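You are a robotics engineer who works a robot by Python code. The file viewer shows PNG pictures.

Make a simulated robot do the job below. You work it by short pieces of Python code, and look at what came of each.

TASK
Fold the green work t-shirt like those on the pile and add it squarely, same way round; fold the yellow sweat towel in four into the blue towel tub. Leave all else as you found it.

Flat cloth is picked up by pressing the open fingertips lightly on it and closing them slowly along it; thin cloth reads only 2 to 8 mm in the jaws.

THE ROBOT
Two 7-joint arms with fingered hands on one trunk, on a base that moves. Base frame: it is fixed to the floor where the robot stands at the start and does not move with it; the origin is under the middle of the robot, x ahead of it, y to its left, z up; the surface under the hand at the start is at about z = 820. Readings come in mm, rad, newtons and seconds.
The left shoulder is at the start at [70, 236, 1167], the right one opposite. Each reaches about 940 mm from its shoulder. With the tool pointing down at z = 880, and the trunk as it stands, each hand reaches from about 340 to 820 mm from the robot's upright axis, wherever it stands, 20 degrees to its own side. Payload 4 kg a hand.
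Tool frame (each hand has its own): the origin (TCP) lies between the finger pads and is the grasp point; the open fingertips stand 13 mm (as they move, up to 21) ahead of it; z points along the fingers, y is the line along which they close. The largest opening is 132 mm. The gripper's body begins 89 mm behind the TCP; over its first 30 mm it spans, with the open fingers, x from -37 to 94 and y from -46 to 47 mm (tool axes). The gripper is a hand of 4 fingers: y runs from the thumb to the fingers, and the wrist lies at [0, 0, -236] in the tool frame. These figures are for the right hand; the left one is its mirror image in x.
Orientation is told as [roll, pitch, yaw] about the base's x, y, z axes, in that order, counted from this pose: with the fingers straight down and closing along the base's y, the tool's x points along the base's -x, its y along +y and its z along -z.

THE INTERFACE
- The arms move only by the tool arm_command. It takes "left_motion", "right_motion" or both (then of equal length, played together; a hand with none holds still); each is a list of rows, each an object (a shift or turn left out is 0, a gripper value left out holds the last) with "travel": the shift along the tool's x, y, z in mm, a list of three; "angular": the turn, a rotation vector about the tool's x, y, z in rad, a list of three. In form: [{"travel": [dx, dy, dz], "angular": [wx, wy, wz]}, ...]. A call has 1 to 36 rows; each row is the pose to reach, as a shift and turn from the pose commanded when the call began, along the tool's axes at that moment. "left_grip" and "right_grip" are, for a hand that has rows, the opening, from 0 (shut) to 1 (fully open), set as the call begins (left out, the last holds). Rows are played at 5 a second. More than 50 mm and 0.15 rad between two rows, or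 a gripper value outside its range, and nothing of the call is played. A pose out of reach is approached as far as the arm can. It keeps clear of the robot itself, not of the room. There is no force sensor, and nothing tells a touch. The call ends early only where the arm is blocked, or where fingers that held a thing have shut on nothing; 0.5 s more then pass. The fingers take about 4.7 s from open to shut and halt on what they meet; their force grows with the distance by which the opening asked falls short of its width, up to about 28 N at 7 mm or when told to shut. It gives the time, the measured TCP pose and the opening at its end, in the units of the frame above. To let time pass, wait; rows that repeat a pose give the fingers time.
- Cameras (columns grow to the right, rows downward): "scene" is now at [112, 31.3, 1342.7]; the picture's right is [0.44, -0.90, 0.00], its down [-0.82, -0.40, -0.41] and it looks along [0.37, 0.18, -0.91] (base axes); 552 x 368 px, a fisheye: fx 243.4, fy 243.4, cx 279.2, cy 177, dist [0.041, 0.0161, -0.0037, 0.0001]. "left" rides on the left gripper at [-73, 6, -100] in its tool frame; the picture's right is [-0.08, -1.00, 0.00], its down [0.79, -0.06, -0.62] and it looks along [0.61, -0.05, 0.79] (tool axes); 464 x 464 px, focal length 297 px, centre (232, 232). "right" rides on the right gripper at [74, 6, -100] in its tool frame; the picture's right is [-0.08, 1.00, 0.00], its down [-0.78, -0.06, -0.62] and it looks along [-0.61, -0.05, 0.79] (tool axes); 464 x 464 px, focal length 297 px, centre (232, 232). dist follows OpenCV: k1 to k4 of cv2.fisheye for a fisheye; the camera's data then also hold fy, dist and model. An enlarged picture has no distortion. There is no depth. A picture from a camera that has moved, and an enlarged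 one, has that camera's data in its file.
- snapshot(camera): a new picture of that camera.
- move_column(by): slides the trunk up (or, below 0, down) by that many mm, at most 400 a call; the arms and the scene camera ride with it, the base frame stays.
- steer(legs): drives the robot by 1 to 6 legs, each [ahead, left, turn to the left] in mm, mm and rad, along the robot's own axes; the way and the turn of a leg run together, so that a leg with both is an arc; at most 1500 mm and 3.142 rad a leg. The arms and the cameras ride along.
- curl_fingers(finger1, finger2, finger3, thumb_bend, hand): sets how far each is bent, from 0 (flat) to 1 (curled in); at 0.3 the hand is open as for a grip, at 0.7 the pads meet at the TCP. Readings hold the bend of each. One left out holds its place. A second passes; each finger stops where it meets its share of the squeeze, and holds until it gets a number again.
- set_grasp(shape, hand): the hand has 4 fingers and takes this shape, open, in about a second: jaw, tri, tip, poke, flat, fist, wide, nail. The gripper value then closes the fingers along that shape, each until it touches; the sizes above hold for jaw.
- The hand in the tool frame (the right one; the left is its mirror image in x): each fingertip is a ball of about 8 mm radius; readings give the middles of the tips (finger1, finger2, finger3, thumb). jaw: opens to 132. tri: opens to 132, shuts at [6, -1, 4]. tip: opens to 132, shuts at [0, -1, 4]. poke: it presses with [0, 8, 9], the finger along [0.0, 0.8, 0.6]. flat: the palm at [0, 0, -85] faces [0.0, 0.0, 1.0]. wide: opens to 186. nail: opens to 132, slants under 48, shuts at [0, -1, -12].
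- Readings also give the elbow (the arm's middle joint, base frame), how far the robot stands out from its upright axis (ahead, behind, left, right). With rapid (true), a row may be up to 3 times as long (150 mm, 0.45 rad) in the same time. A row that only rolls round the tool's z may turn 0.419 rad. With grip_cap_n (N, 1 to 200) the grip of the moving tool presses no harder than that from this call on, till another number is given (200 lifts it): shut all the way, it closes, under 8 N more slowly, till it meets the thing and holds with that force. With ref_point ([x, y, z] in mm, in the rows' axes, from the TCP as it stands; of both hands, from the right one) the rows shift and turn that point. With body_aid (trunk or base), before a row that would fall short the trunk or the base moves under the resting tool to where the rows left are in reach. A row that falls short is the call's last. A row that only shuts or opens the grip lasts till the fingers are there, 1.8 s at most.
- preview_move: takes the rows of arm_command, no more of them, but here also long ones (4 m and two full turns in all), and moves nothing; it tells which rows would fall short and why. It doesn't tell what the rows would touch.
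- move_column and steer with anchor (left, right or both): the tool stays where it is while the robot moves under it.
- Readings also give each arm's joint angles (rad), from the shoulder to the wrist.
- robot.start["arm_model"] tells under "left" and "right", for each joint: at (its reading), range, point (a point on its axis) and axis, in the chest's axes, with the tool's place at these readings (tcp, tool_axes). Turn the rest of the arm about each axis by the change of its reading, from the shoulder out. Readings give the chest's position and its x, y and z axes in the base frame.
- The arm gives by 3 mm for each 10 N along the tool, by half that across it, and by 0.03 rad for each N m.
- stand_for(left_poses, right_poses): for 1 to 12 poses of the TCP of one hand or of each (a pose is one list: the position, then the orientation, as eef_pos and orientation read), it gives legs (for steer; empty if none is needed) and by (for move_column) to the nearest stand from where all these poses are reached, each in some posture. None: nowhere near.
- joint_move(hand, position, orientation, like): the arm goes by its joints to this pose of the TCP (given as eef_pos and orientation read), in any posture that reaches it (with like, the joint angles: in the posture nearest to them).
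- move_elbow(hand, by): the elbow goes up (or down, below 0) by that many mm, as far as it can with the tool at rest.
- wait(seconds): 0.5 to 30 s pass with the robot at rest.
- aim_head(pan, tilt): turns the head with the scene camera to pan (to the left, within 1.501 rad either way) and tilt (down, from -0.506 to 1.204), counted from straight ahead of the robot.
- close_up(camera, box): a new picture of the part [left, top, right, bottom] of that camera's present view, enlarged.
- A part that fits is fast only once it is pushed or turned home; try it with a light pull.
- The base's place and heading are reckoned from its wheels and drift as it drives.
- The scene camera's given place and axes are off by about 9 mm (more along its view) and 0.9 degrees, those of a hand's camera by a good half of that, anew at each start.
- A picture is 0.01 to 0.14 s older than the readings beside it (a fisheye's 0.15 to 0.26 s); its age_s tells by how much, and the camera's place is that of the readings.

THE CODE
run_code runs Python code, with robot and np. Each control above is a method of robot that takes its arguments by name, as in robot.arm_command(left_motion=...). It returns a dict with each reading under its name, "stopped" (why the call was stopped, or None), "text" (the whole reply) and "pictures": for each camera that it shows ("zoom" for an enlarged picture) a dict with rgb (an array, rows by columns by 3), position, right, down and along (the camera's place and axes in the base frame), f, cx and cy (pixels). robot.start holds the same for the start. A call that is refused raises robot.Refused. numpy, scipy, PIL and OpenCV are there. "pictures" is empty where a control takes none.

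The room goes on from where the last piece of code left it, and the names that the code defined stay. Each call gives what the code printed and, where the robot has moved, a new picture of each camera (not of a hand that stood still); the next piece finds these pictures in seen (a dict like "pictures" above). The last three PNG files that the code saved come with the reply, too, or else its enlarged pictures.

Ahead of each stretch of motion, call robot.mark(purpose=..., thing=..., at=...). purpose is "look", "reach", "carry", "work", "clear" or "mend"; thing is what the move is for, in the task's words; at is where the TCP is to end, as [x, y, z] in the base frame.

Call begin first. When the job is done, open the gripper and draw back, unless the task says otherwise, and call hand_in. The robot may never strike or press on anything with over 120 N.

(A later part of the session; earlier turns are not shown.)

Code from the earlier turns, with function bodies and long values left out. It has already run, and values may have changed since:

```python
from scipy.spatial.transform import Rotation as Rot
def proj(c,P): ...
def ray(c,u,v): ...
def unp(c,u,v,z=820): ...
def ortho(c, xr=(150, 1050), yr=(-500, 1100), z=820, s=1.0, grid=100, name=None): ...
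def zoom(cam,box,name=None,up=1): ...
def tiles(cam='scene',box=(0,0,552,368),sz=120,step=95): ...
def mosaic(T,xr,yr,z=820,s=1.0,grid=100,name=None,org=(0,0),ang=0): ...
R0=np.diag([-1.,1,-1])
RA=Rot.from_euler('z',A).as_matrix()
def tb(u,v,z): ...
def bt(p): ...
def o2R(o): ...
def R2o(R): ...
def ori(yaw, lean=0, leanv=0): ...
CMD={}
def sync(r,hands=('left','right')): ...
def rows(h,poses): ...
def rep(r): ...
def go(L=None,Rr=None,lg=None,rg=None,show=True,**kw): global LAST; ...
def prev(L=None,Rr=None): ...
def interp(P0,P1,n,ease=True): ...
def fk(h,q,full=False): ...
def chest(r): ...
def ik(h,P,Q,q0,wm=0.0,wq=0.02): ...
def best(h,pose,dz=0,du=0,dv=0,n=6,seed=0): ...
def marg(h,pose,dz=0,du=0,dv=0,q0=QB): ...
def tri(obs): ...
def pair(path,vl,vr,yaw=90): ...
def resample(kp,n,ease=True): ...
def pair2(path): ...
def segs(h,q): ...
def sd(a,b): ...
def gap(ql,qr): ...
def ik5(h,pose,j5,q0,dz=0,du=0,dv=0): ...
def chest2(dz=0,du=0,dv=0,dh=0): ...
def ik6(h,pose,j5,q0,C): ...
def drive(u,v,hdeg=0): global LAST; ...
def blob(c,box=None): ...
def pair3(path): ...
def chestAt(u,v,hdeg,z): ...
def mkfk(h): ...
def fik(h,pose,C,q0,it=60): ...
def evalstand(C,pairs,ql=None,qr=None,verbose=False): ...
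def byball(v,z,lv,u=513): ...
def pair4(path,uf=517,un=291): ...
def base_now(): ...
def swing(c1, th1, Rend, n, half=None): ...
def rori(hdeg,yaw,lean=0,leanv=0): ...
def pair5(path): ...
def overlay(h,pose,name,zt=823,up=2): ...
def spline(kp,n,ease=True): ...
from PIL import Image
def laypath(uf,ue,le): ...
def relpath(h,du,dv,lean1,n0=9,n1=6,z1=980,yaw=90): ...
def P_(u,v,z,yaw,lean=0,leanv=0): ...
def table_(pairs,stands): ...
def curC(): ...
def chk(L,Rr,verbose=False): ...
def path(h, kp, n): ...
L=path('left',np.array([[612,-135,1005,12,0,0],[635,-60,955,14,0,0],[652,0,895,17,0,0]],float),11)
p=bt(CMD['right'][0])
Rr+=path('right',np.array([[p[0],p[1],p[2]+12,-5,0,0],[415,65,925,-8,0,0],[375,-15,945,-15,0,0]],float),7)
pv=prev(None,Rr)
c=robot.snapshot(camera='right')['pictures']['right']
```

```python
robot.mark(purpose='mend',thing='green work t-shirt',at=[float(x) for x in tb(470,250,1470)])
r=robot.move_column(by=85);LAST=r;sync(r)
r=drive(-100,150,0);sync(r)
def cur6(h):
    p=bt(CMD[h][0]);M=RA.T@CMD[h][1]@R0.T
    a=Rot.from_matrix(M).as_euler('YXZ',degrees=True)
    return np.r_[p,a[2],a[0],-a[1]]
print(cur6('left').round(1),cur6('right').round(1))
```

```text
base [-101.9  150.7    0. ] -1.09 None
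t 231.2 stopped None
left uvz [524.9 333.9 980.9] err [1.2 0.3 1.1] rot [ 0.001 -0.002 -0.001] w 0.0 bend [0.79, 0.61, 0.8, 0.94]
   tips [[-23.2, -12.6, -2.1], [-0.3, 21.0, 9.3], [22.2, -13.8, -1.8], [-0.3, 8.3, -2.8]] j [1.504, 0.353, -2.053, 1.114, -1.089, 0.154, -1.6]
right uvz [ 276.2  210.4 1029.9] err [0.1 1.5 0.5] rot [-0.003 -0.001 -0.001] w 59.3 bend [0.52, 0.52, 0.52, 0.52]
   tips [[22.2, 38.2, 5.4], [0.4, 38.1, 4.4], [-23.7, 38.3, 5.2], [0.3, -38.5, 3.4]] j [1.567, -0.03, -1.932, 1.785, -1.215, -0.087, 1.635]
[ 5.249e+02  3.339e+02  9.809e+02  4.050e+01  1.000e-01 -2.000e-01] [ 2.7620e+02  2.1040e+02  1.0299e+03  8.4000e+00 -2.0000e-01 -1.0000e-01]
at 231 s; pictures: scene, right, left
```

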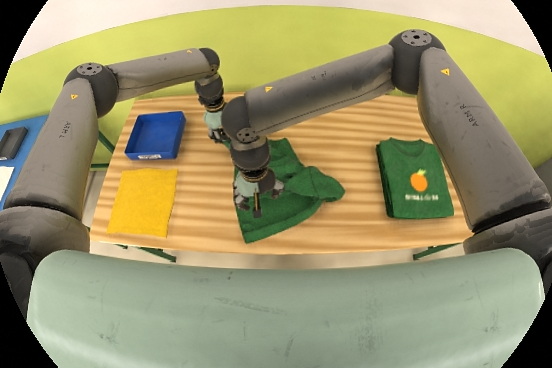

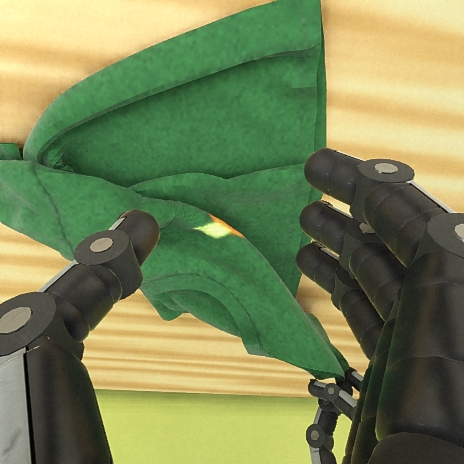

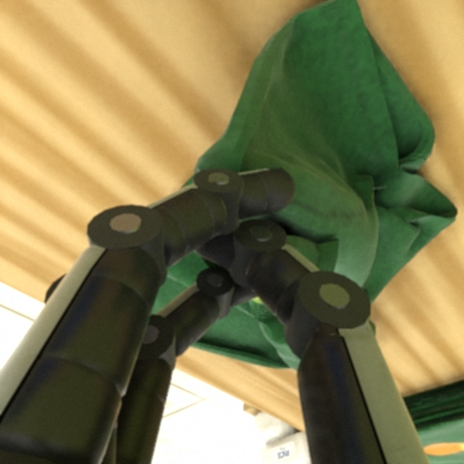

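```python
zoom('scene',[255,125,355,225],'z1.png',2)
zoom('right',[0,120,300,400],'z2.png',2)
zoom('left',[264,100,464,330],'z3.png',2)
```

```text
at 231 s; pictures: z1.png, z2.png, z3.png
```

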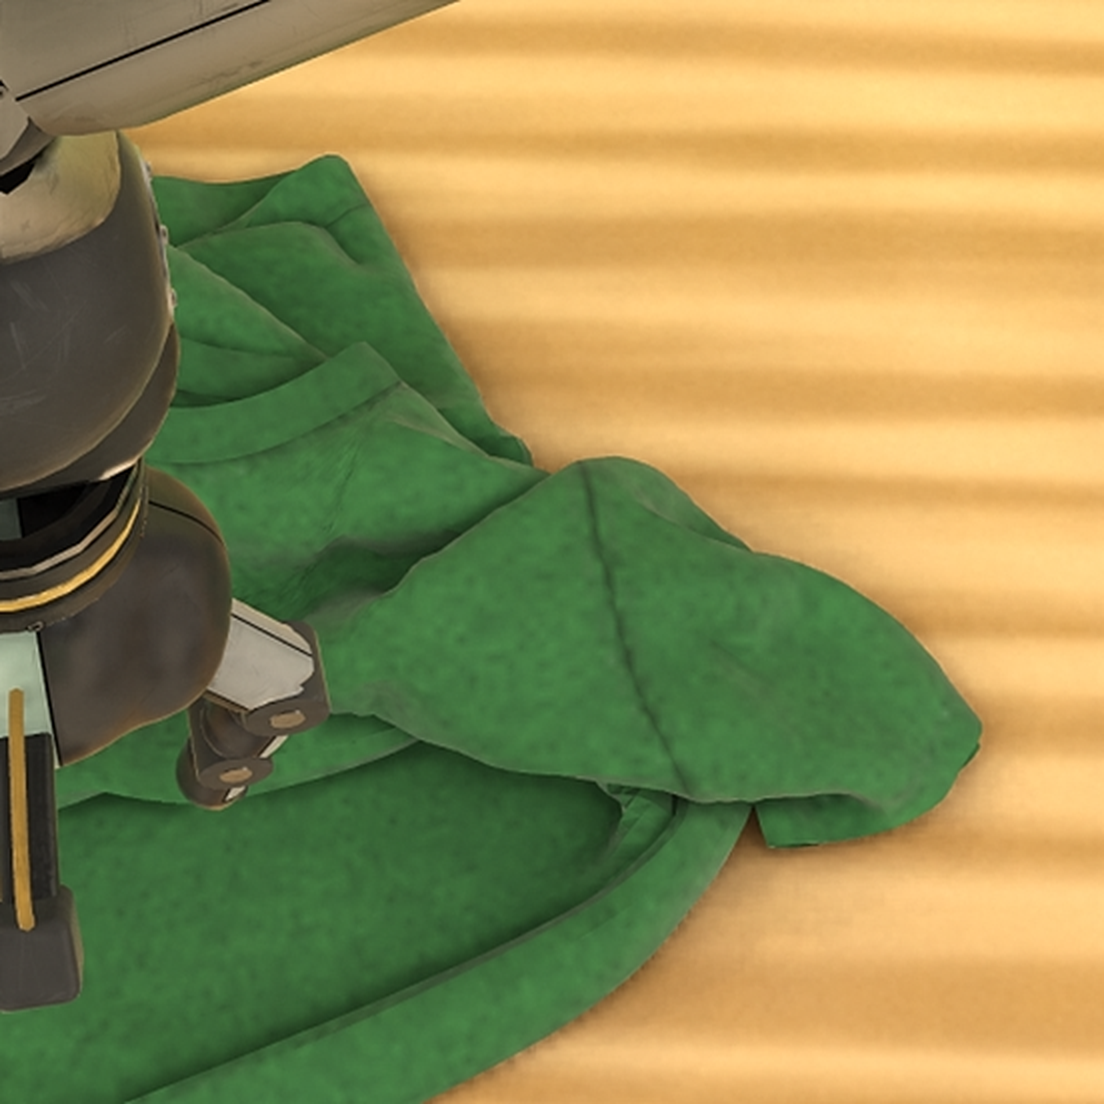

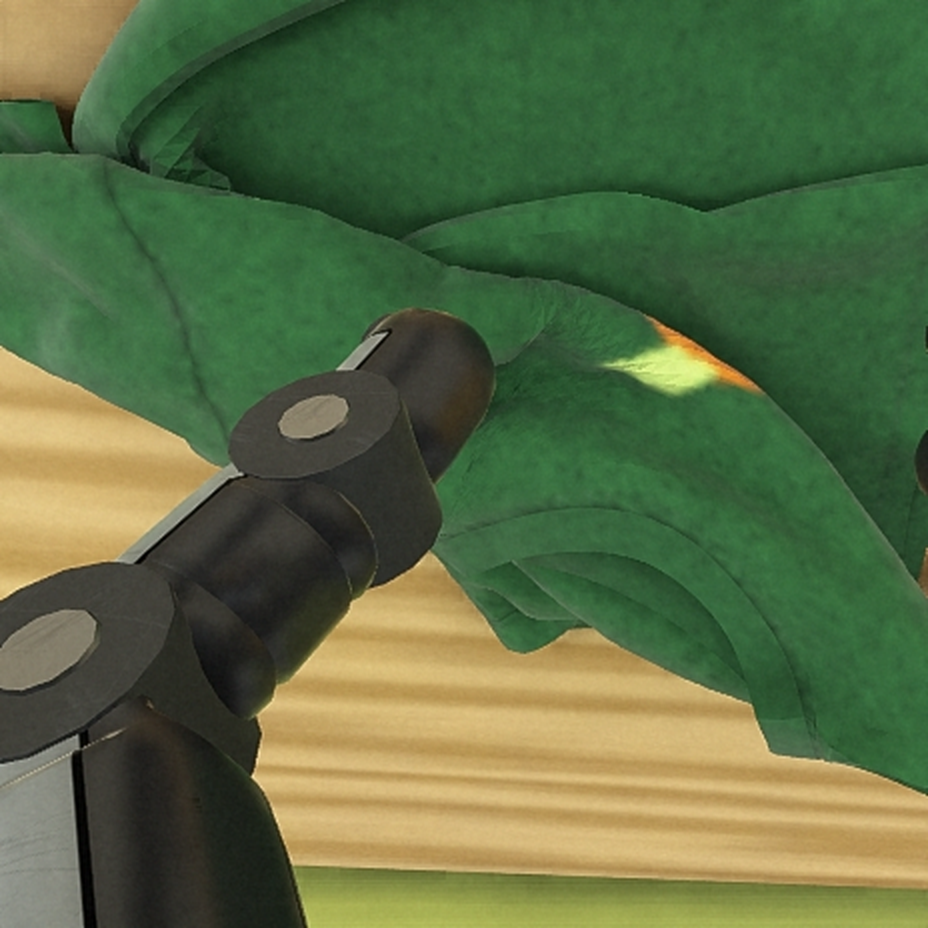

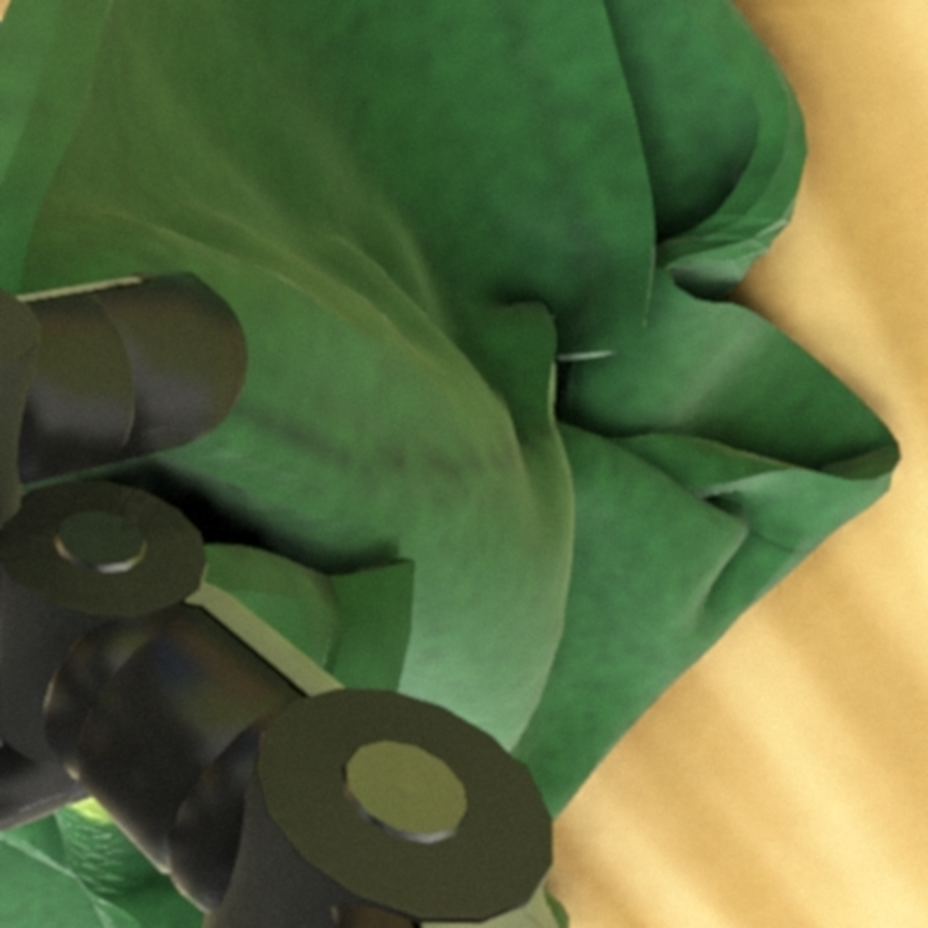

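```python
L=path('left',np.array([cur6('left'),[520,335,1150,60,-10,0],[490,310,1420,90,-35,0]],float),18)
Rr=path('right',np.array([cur6('right'),[310,20,1060,45,-5,-20],[400,-100,1080,90,-10,-60]],float),18)
print(chk(L,Rr));pv=prev(L,Rr)
if 'every row' in pv['text']:
    r=go(L,Rr,rg=0.55)
    zoom('scene',[150,0,350,220],'z.png',2)
```

```text
(np.float64(9.194893606120798e-13), np.float64(0.3222618736507674), 246)
every row is in reach
left fingertips at the last pose, as now bent (base frame): [[458.0, 388.0, 1429.0], [439.0, 363.0, 1400.0], [464.0, 343.0, 1429.0], [442.0, 363.0, 1416.0]]
right fingertips at the last pose, as now bent (base frame): [[376.0, -64.0, 1050.0], [372.0, -53.0, 1070.0], [367.0, -42.0, 1090.0], [447.0, -46.0, 1084.0]]
t 236.2 stopped None
left uvz [ 490.   308.9 1419.3] err [-0.  -1.1 -0.7] rot [ 0.005 -0.     0.001] w 0.0 bend [0.79, 0.61, 0.8, 0.96]
   tips [[-23.2, -12.6, -2.1], [0.1, 20.8, 10.2], [22.2, -13.8, -1.8], [-0.5, 8.9, -1.2]] j [2.487, 0.614, -2.012, 1.993, -1.248, 0.115, -0.211]
right uvz [ 400.2 -100.3 1078.7] err [ 0.2 -0.3 -1.3] rot [ 0.002 -0.002  0.001] w 72.1 bend [0.48, 0.48, 0.48, 0.48]
   tips [[23.1, 43.7, 4.6], [-0.3, 44.7, 5.0], [-22.9, 44.3, 5.2], [-0.2, -46.4, 4.9]] j [1.506, 1.154, -2.171, 1.602, -0.218, 0.82, -0.955]
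at 236 s; pictures: scene, right, left, z.png
```

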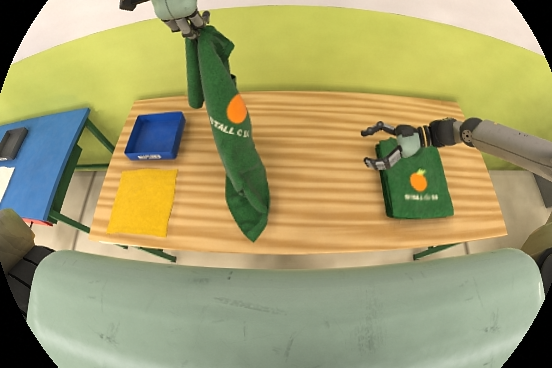

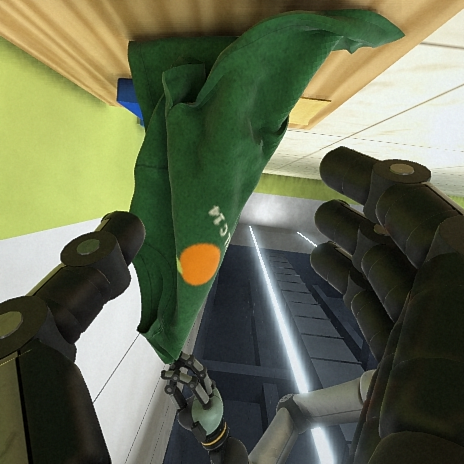

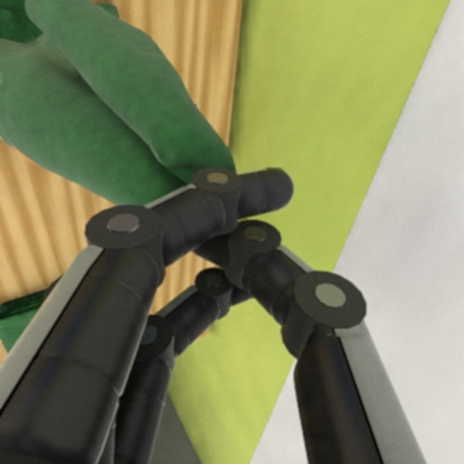

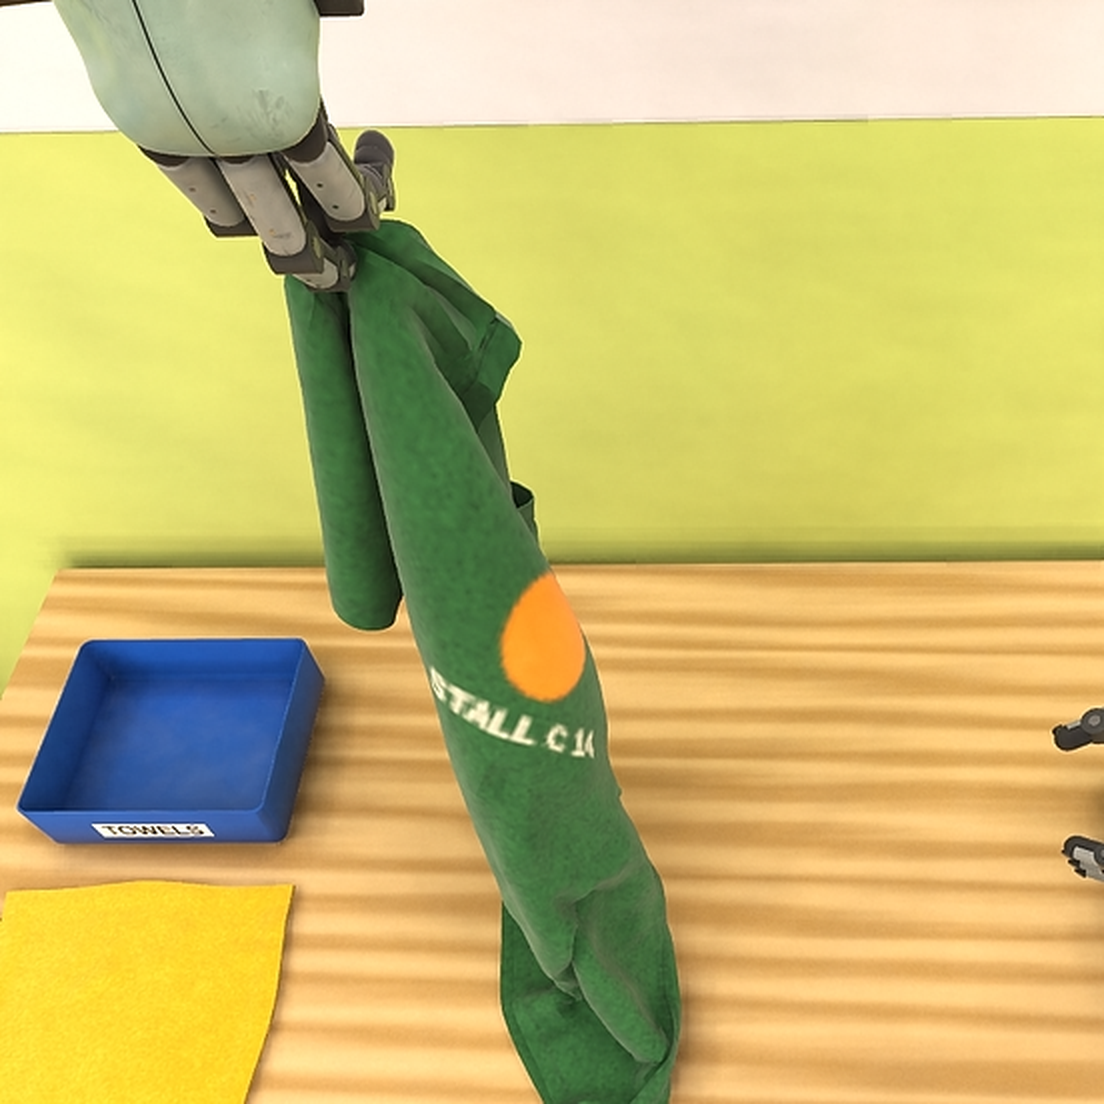

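```python
def zup(cam,box,name,rot=180,up=2):
    z=zoom(cam,box);im=Image.fromarray(z['rgb']).rotate(rot);im.resize((im.width*up,im.height*up),Image.LANCZOS).save(name);return z
zup('right',[0,0,400,400],'z1.png');zup('right',[100,30,300,230],'z2.png');zup('right',[90,190,280,380],'z3.png');
```

```text
at 237 s; pictures: z1.png, z2.png, z3.png
```

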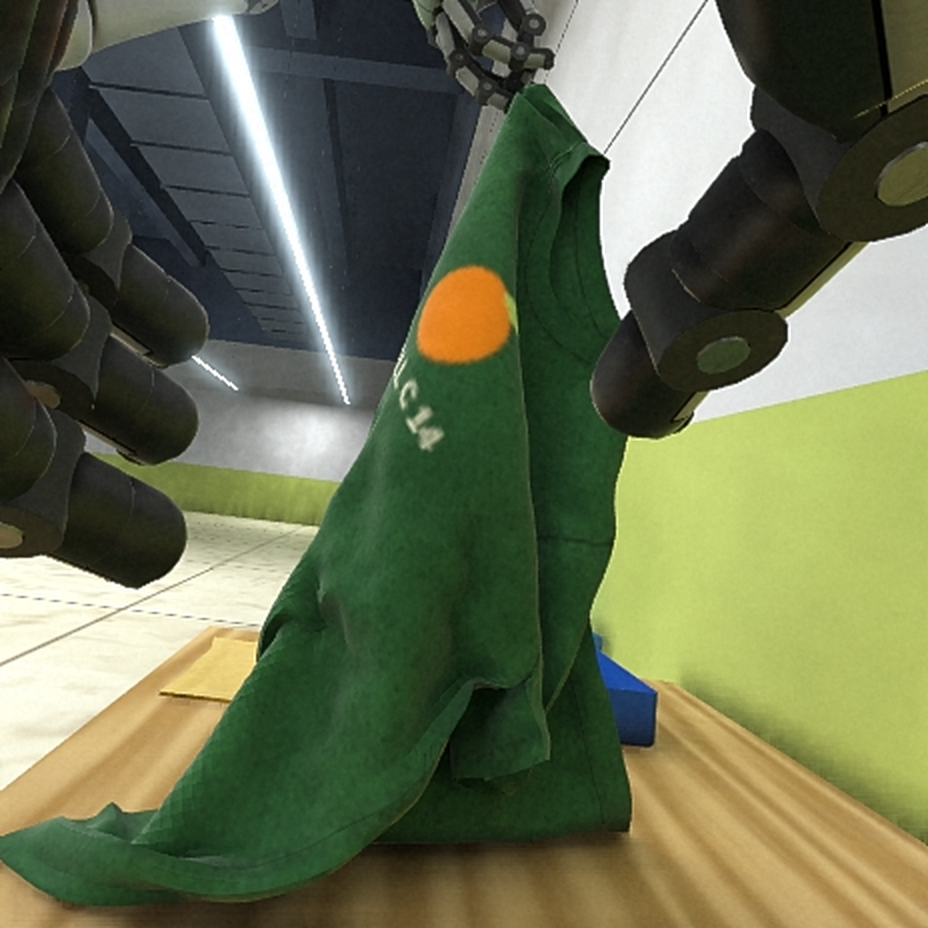

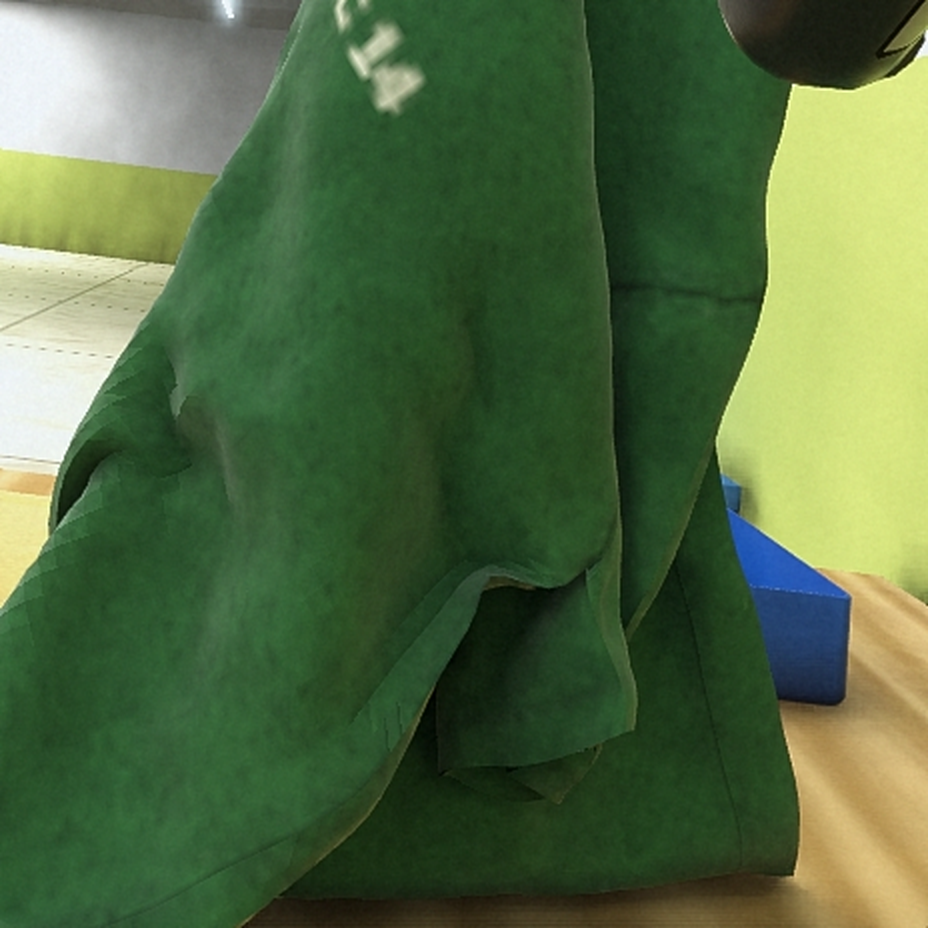

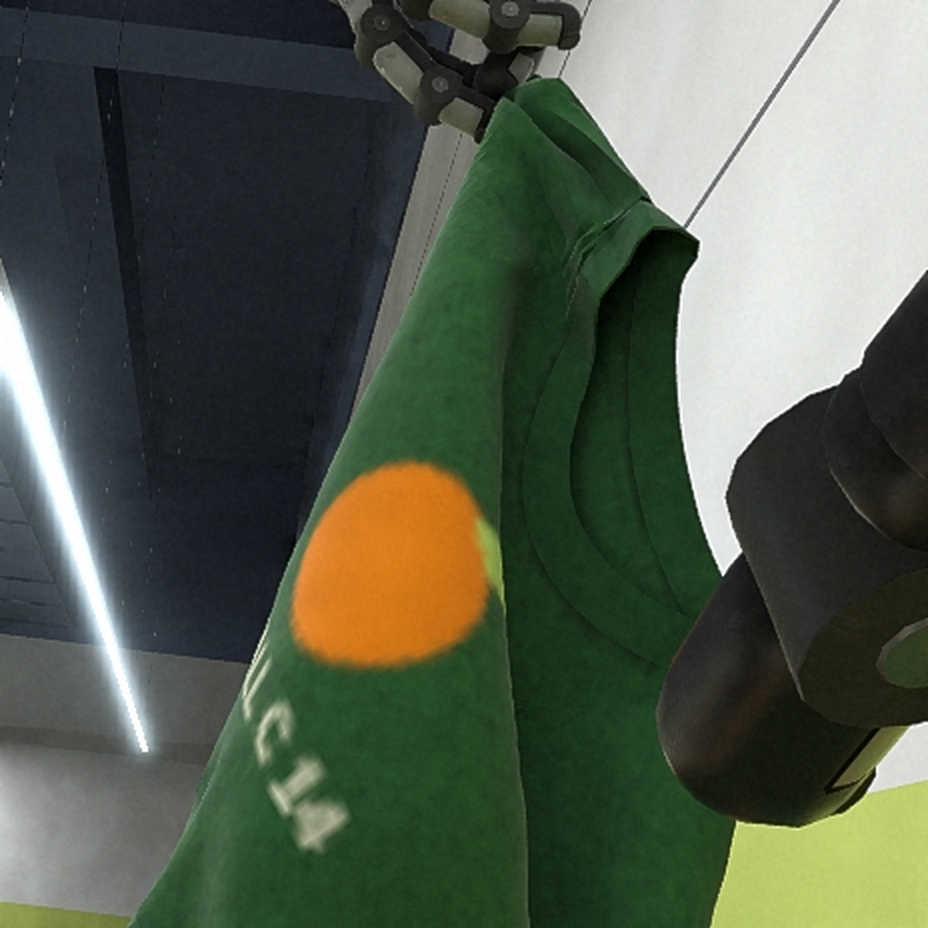

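```python
Rend=rori(-70,90,-38)
L=interp(CMD['left'],(tb(530,300,1545),Rend),14)
Rr=interp(CMD['right'],P_(510,10,1170,90,-5,-75),14)
print(chk(L,Rr));pv=prev(L,Rr)
```

```text
(np.float64(1.2933876827347146e-12), np.float64(0.3593017341204603), 471)
every row is in reach
left fingertips at the last pose, as now bent (base frame): [[516.0, 361.0, 1554.0], [487.0, 368.0, 1524.0], [476.0, 340.0, 1555.0], [488.0, 366.0, 1541.0]]
right fingertips at the last pose, as now bent (base frame): [[464.0, 62.0, 1142.0], [461.0, 68.0, 1164.0], [459.0, 74.0, 1187.0], [551.0, 77.0, 1173.0]]
at 237 s; pictures: scene
```

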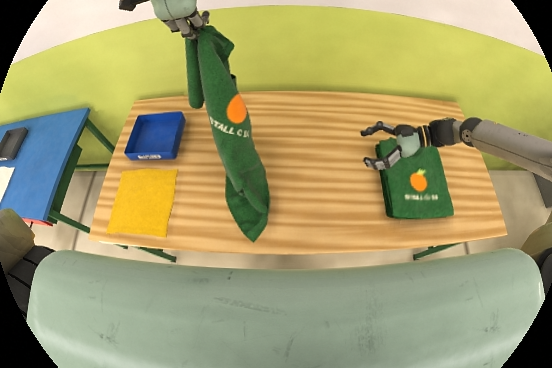

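```python
r=go(L,Rr)
zup('right',[0,0,464,464],'z1.png');zoom('scene',[170,0,350,200],'z.png',2);
```

```text
t 241.1 stopped None
left uvz [ 530.7  299.8 1544.2] err [ 0.7 -0.2 -0.8] rot [-0.001  0.003  0.002] w 0.0 bend [0.79, 0.61, 0.8, 0.96]
   tips [[-23.2, -12.6, -2.1], [0.1, 20.8, 10.2], [22.2, -13.8, -1.8], [-0.5, 8.9, -1.2]] j [2.492, 0.613, -2.126, 1.302, -1.002, 0.998, -1.724]
right uvz [ 509.9    9.  1169.1] err [-0.1 -1.  -0.9] rot [ 0.007  0.001 -0.003] w 72.1 bend [0.48, 0.48, 0.48, 0.48]
   tips [[23.1, 43.7, 4.6], [-0.3, 44.7, 5.0], [-22.9, 44.3, 5.2], [-0.2, -46.4, 4.9]] j [1.356, 0.855, -1.84, 1.311, -0.106, 1.023, -0.597]
at 242 s; pictures: scene, right, left, z1.png, z.png
```

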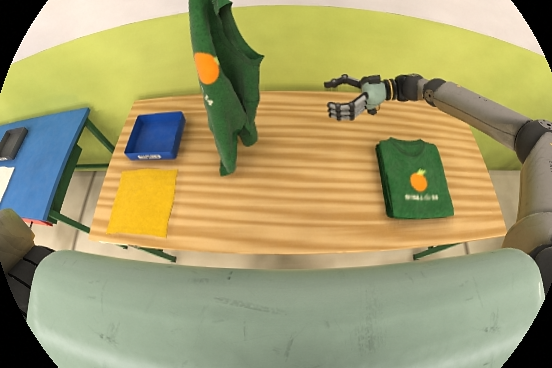

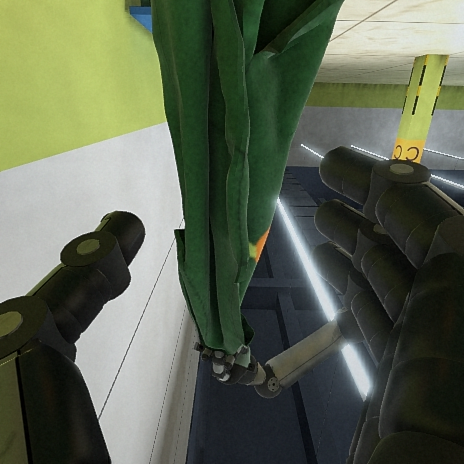

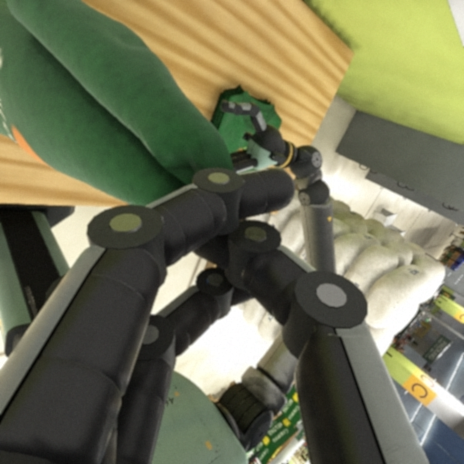

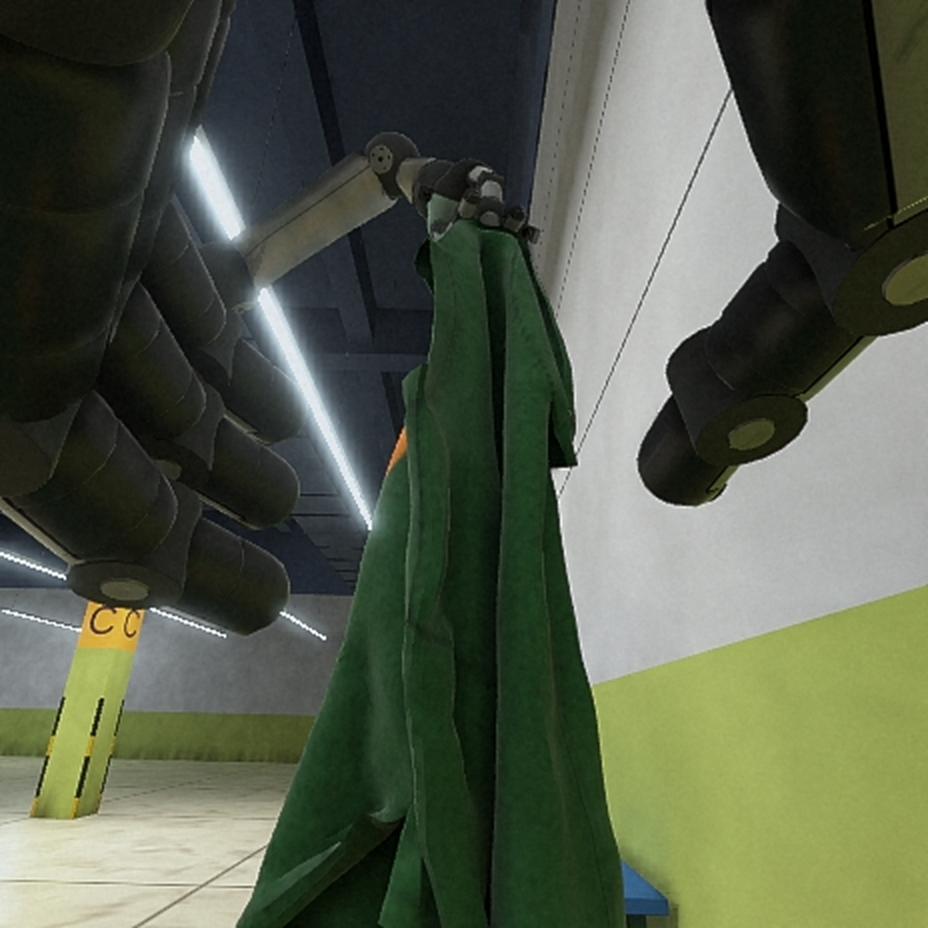

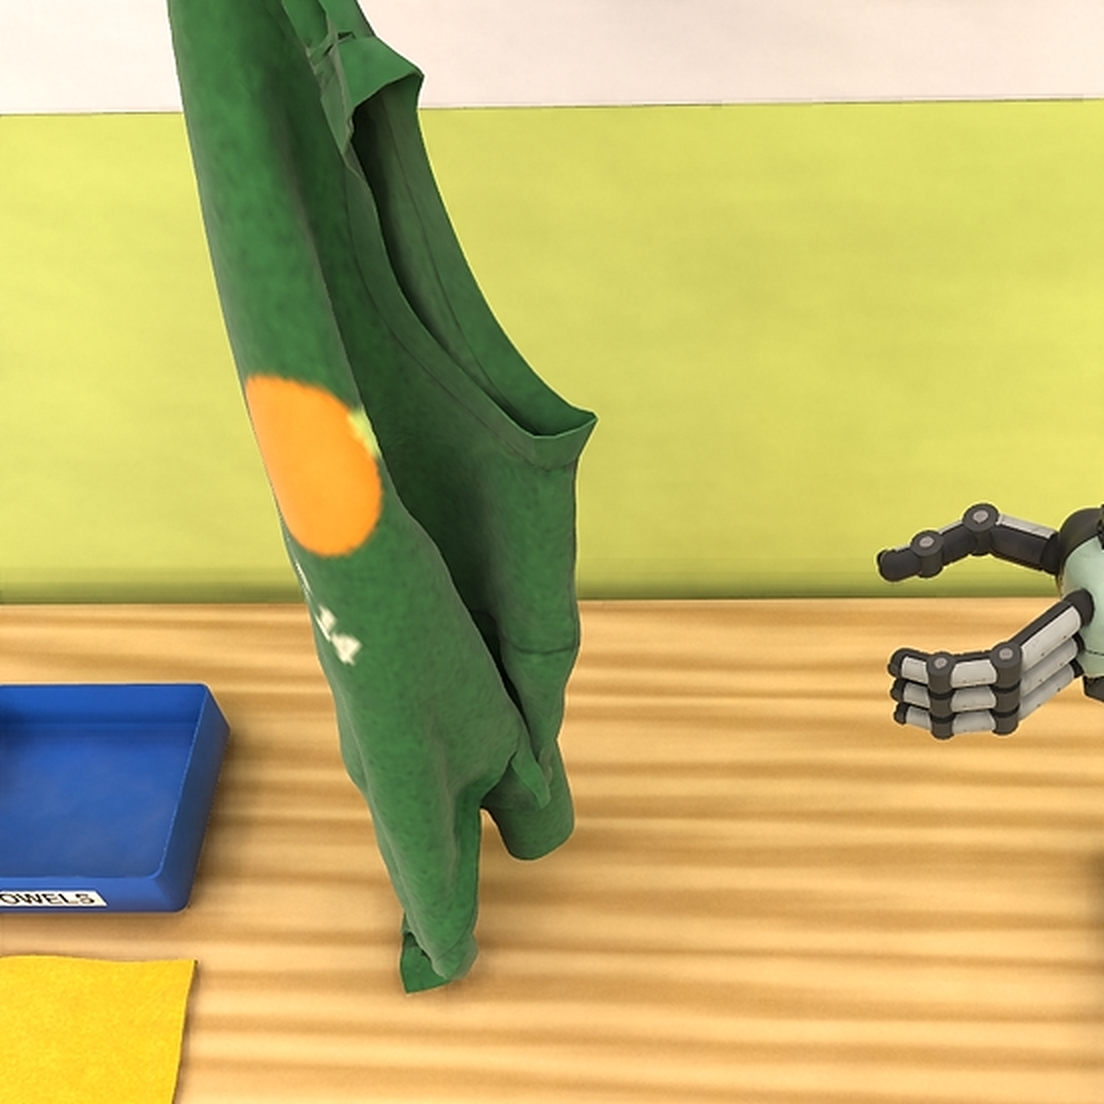

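```python
zr=zup('right',[160,110,320,300],'z1.png');zs=zoom('scene',[225,55,285,130],'z2.png',2)
print(zr['rgb'].shape,zs['rgb'].shape)
```

```text
(464, 464, 3) (552, 552, 3)
at 243 s; pictures: z1.png, z2.png
```

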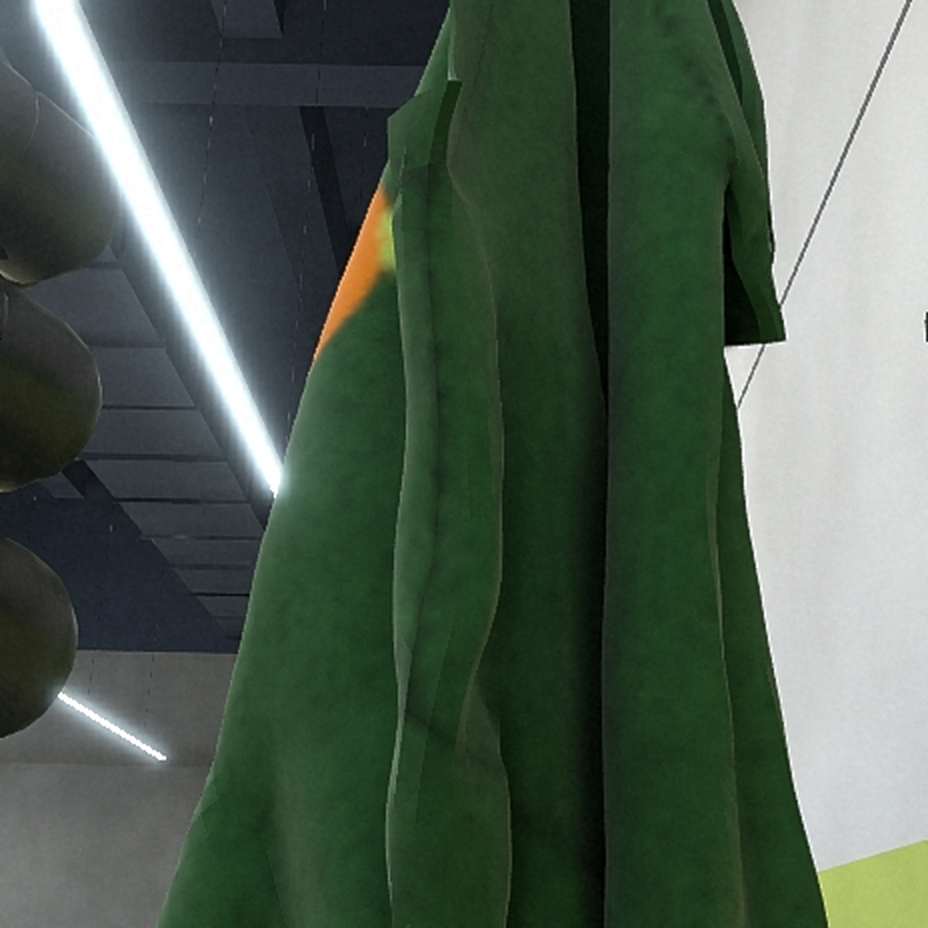

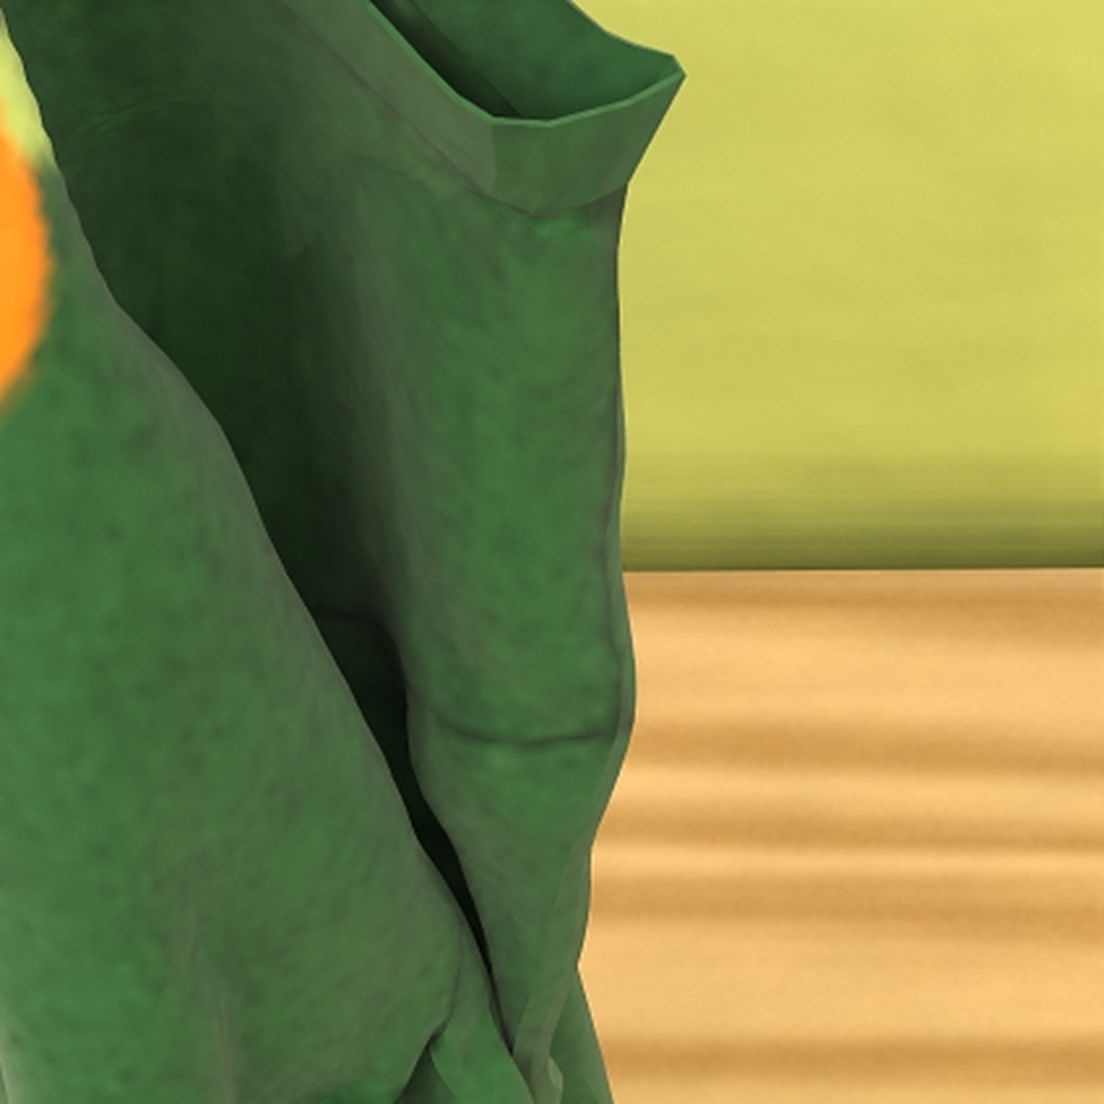

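```python
f=lambda x,y:(464-x/2,464-y/2)
print('collar tip',tri([(zr,*f(449,80)),(zs,342,37.5)]))
print('rib base',tri([(zr,*f(428,168)),(zs,312,94)]))
print('shoulder end',tri([(zr,*f(408,710)),(zs,307.5,369)]))
print('armpit-ish',bt(zr['position']),bt(zs['position']))
```

```text
collar tip (array([ 498.1,  171.4, 1302.5]), [[3.9, -6.2], [4.1, -10.2]])
rib base (array([ 493.3,  182.5, 1285.9]), [[4.7, -6.5], [3.7, -11.3]])
shoulder end (array([ 490.4,  194.6, 1165.8]), [[11.1, -10.7], [0.5, -15.7]])
armpit-ish [ 507.73441827 -106.56552213 1122.8       ] [  22.92804792  148.03595718 1636.9       ]
at 243 s; pictures: none, as the robot has not moved
```

```python
robot.mark(purpose='mend',thing='green work t-shirt',at=[float(x) for x in tb(498,228,1188)])
Rr=interp(CMD['right'],P_(497,170,1200,90,-3,-70),8)
pv=prev(None,Rr)
if 'every row' in pv['text']:
    r=go(None,Rr,rg=0.42)
    zr2=zup('right',[0,0,464,464],'z1.png');zs2=zoom('scene',[225,45,315,135],'z2.png',2)
```

```text
every row is in reach
right fingertips at the last pose, as now bent (base frame): [[432.0, 217.0, 1175.0], [430.0, 225.0, 1196.0], [428.0, 233.0, 1218.0], [519.0, 235.0, 1201.0]]
t 245.2 stopped None
left uvz [ 530.3  299.9 1544.2] err [ 0.3 -0.1 -0.8] rot [-0.003  0.003  0.002] w 0.0 bend [0.79, 0.61, 0.8, 0.96]
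   tips [[-23.2, -12.6, -2.1], [0.1, 20.8, 10.2], [22.2, -13.8, -1.8], [-0.8, 10.1, -1.8]] j [2.492, 0.613, -2.126, 1.302, -1.002, 0.998, -1.724]
right uvz [ 497.4  169.4 1199.7] err [ 0.4 -0.6 -0.3] rot [0.004 0.002 0.   ] w 55.3 bend [0.53, 0.53, 0.54, 0.53]
   tips [[23.6, 35.1, 4.6], [-0.5, 35.9, 5.6], [-22.9, 35.4, 5.0], [0.8, -37.1, 2.9]] j [1.442, 0.672, -1.81, 1.518, -0.182, 0.637, -0.445]
at 245 s; pictures: scene, right, z1.png, z2.png
```

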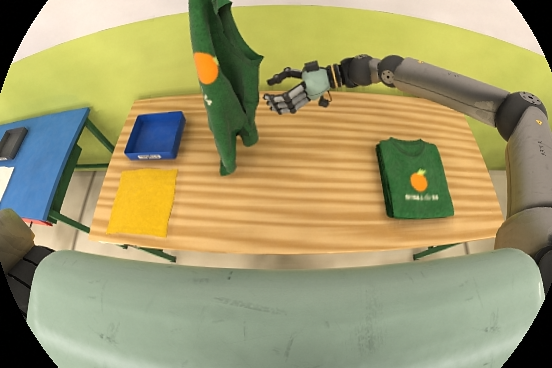

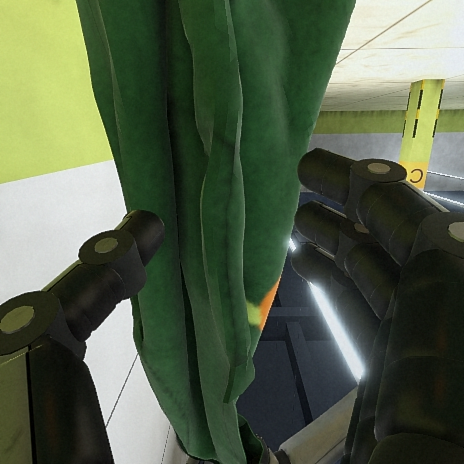

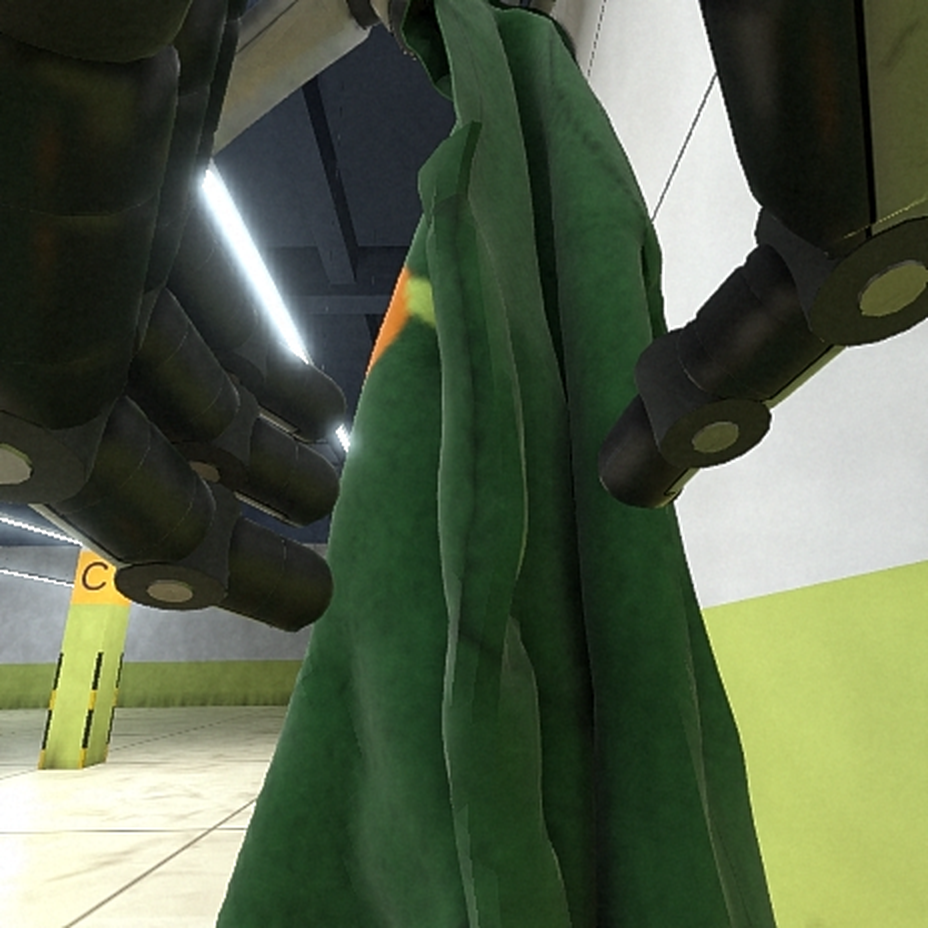

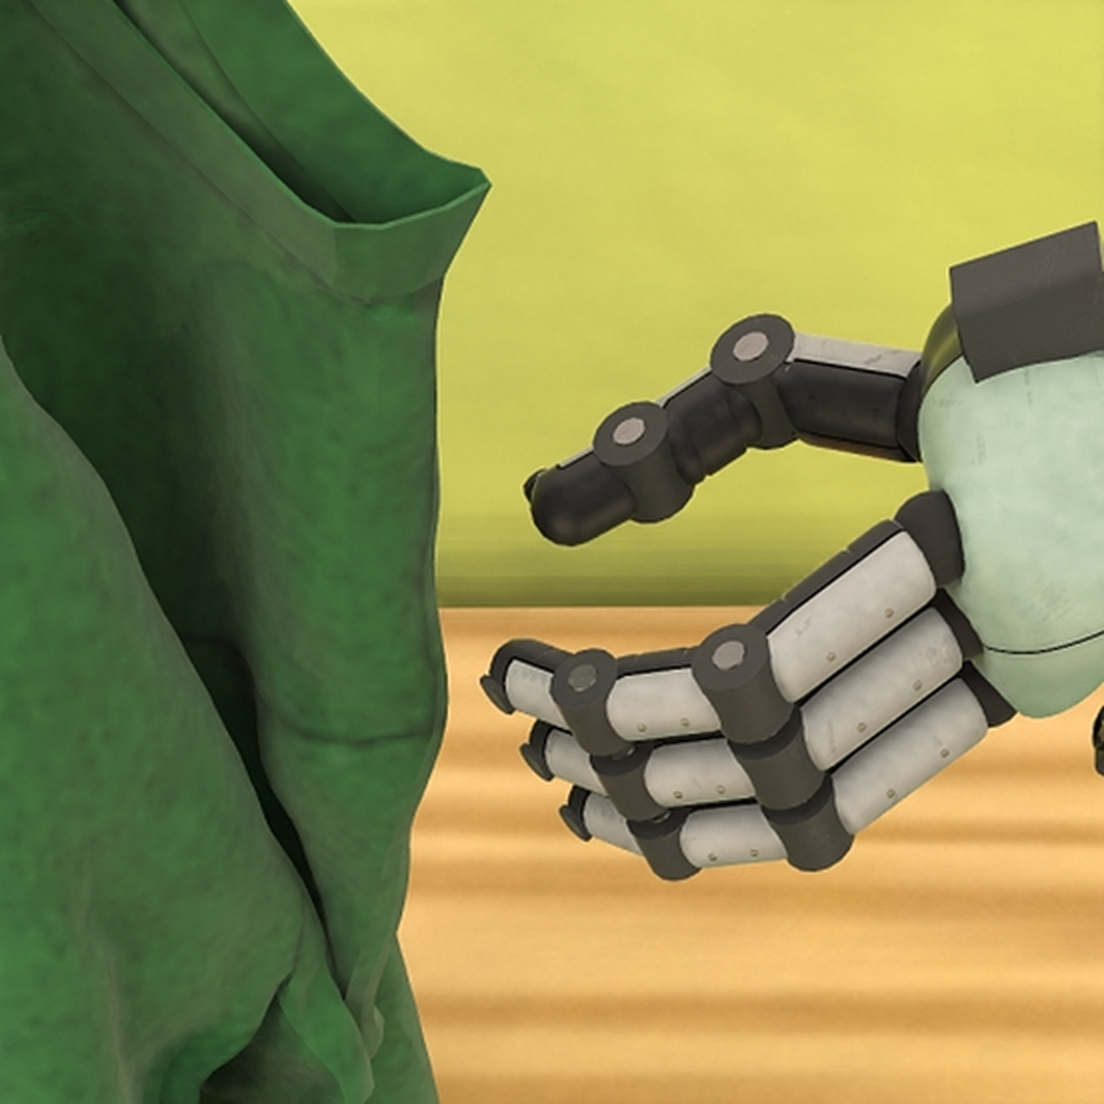

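```python
print('shoulder end',tri([(zr,*f(408,710)),(zr2,*f(458,632))]),tri([(zr2,*f(458,632)),(zs2,216,369)]))
print('collar tip',tri([(zr,*f(449,80)),(zr2,*f(471,120))]),tri([(zr2,*f(471,120)),(zs2,245,92)]))
P=CMD['right']
for t in LAST['right_fingertips']: q=P[0]+P[1]@np.array(t);print(bt(q).round(1),(proj(zs2,q)*2).round())
```

```text
shoulder end (array([ 495.4,  192.5, 1170. ]), [[-1.5, 0.8], [1.3, -0.8]]) (array([ 491.8,  195.6, 1166.3]), [[8.9, -9.4], [0.1, -12.7]])
collar tip (array([ 500.9,  180.6, 1311.4]), [[-2.9, -0.8], [2.3, 0.7]]) (array([ 501.1,  172.7, 1300.3]), [[1.1, -2.5], [2.1, -2.6]])
[ 463.2  166.3 1174.4] [551. 775.]
[ 461.2  175.4 1196.7] [507. 712.]
[ 460.6  182.5 1217.9] [470. 644.]
[ 534.1  172.5 1200.2] [521. 475.]
at 245 s; pictures: none, as the robot has not moved
```

```python
G=P_(499,227,1188,90,-3,-70)
r=go(None,interp(CMD['right'],G,4),show=False)
zoom('scene',[215,45,305,135],'z1.png',1)
r=go(None,[G]*11,rg=0)
zoom('scene',[215,45,305,135],'z2.png',2)
```

```text
t 252.1 stopped None
left uvz [ 530.3  300.2 1544.3] err [ 0.3  0.2 -0.7] rot [-0.003  0.004  0.002] w 0.0 bend [0.79, 0.61, 0.8, 0.96]
   tips [[-23.2, -12.6, -2.1], [0.1, 20.8, 10.2], [22.2, -13.8, -1.8], [0.2, 9.0, -1.8]] j [2.492, 0.613, -2.126, 1.302, -1.002, 0.998, -1.724]
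right uvz [ 499.   226.2 1188. ] err [ 0.  -0.8  0. ] rot [ 0.004  0.001 -0.002] w 0.0 bend [0.79, 0.66, 0.78, 0.71]
   tips [[22.8, -13.3, -2.1], [0.1, 13.4, 8.5], [-23.9, -8.2, -1.3], [0.7, -1.2, 1.0]] j [1.401, 0.548, -1.785, 1.464, -0.176, 0.562, -0.433]
at 252 s; pictures: scene, right, z1.png, z2.png
```

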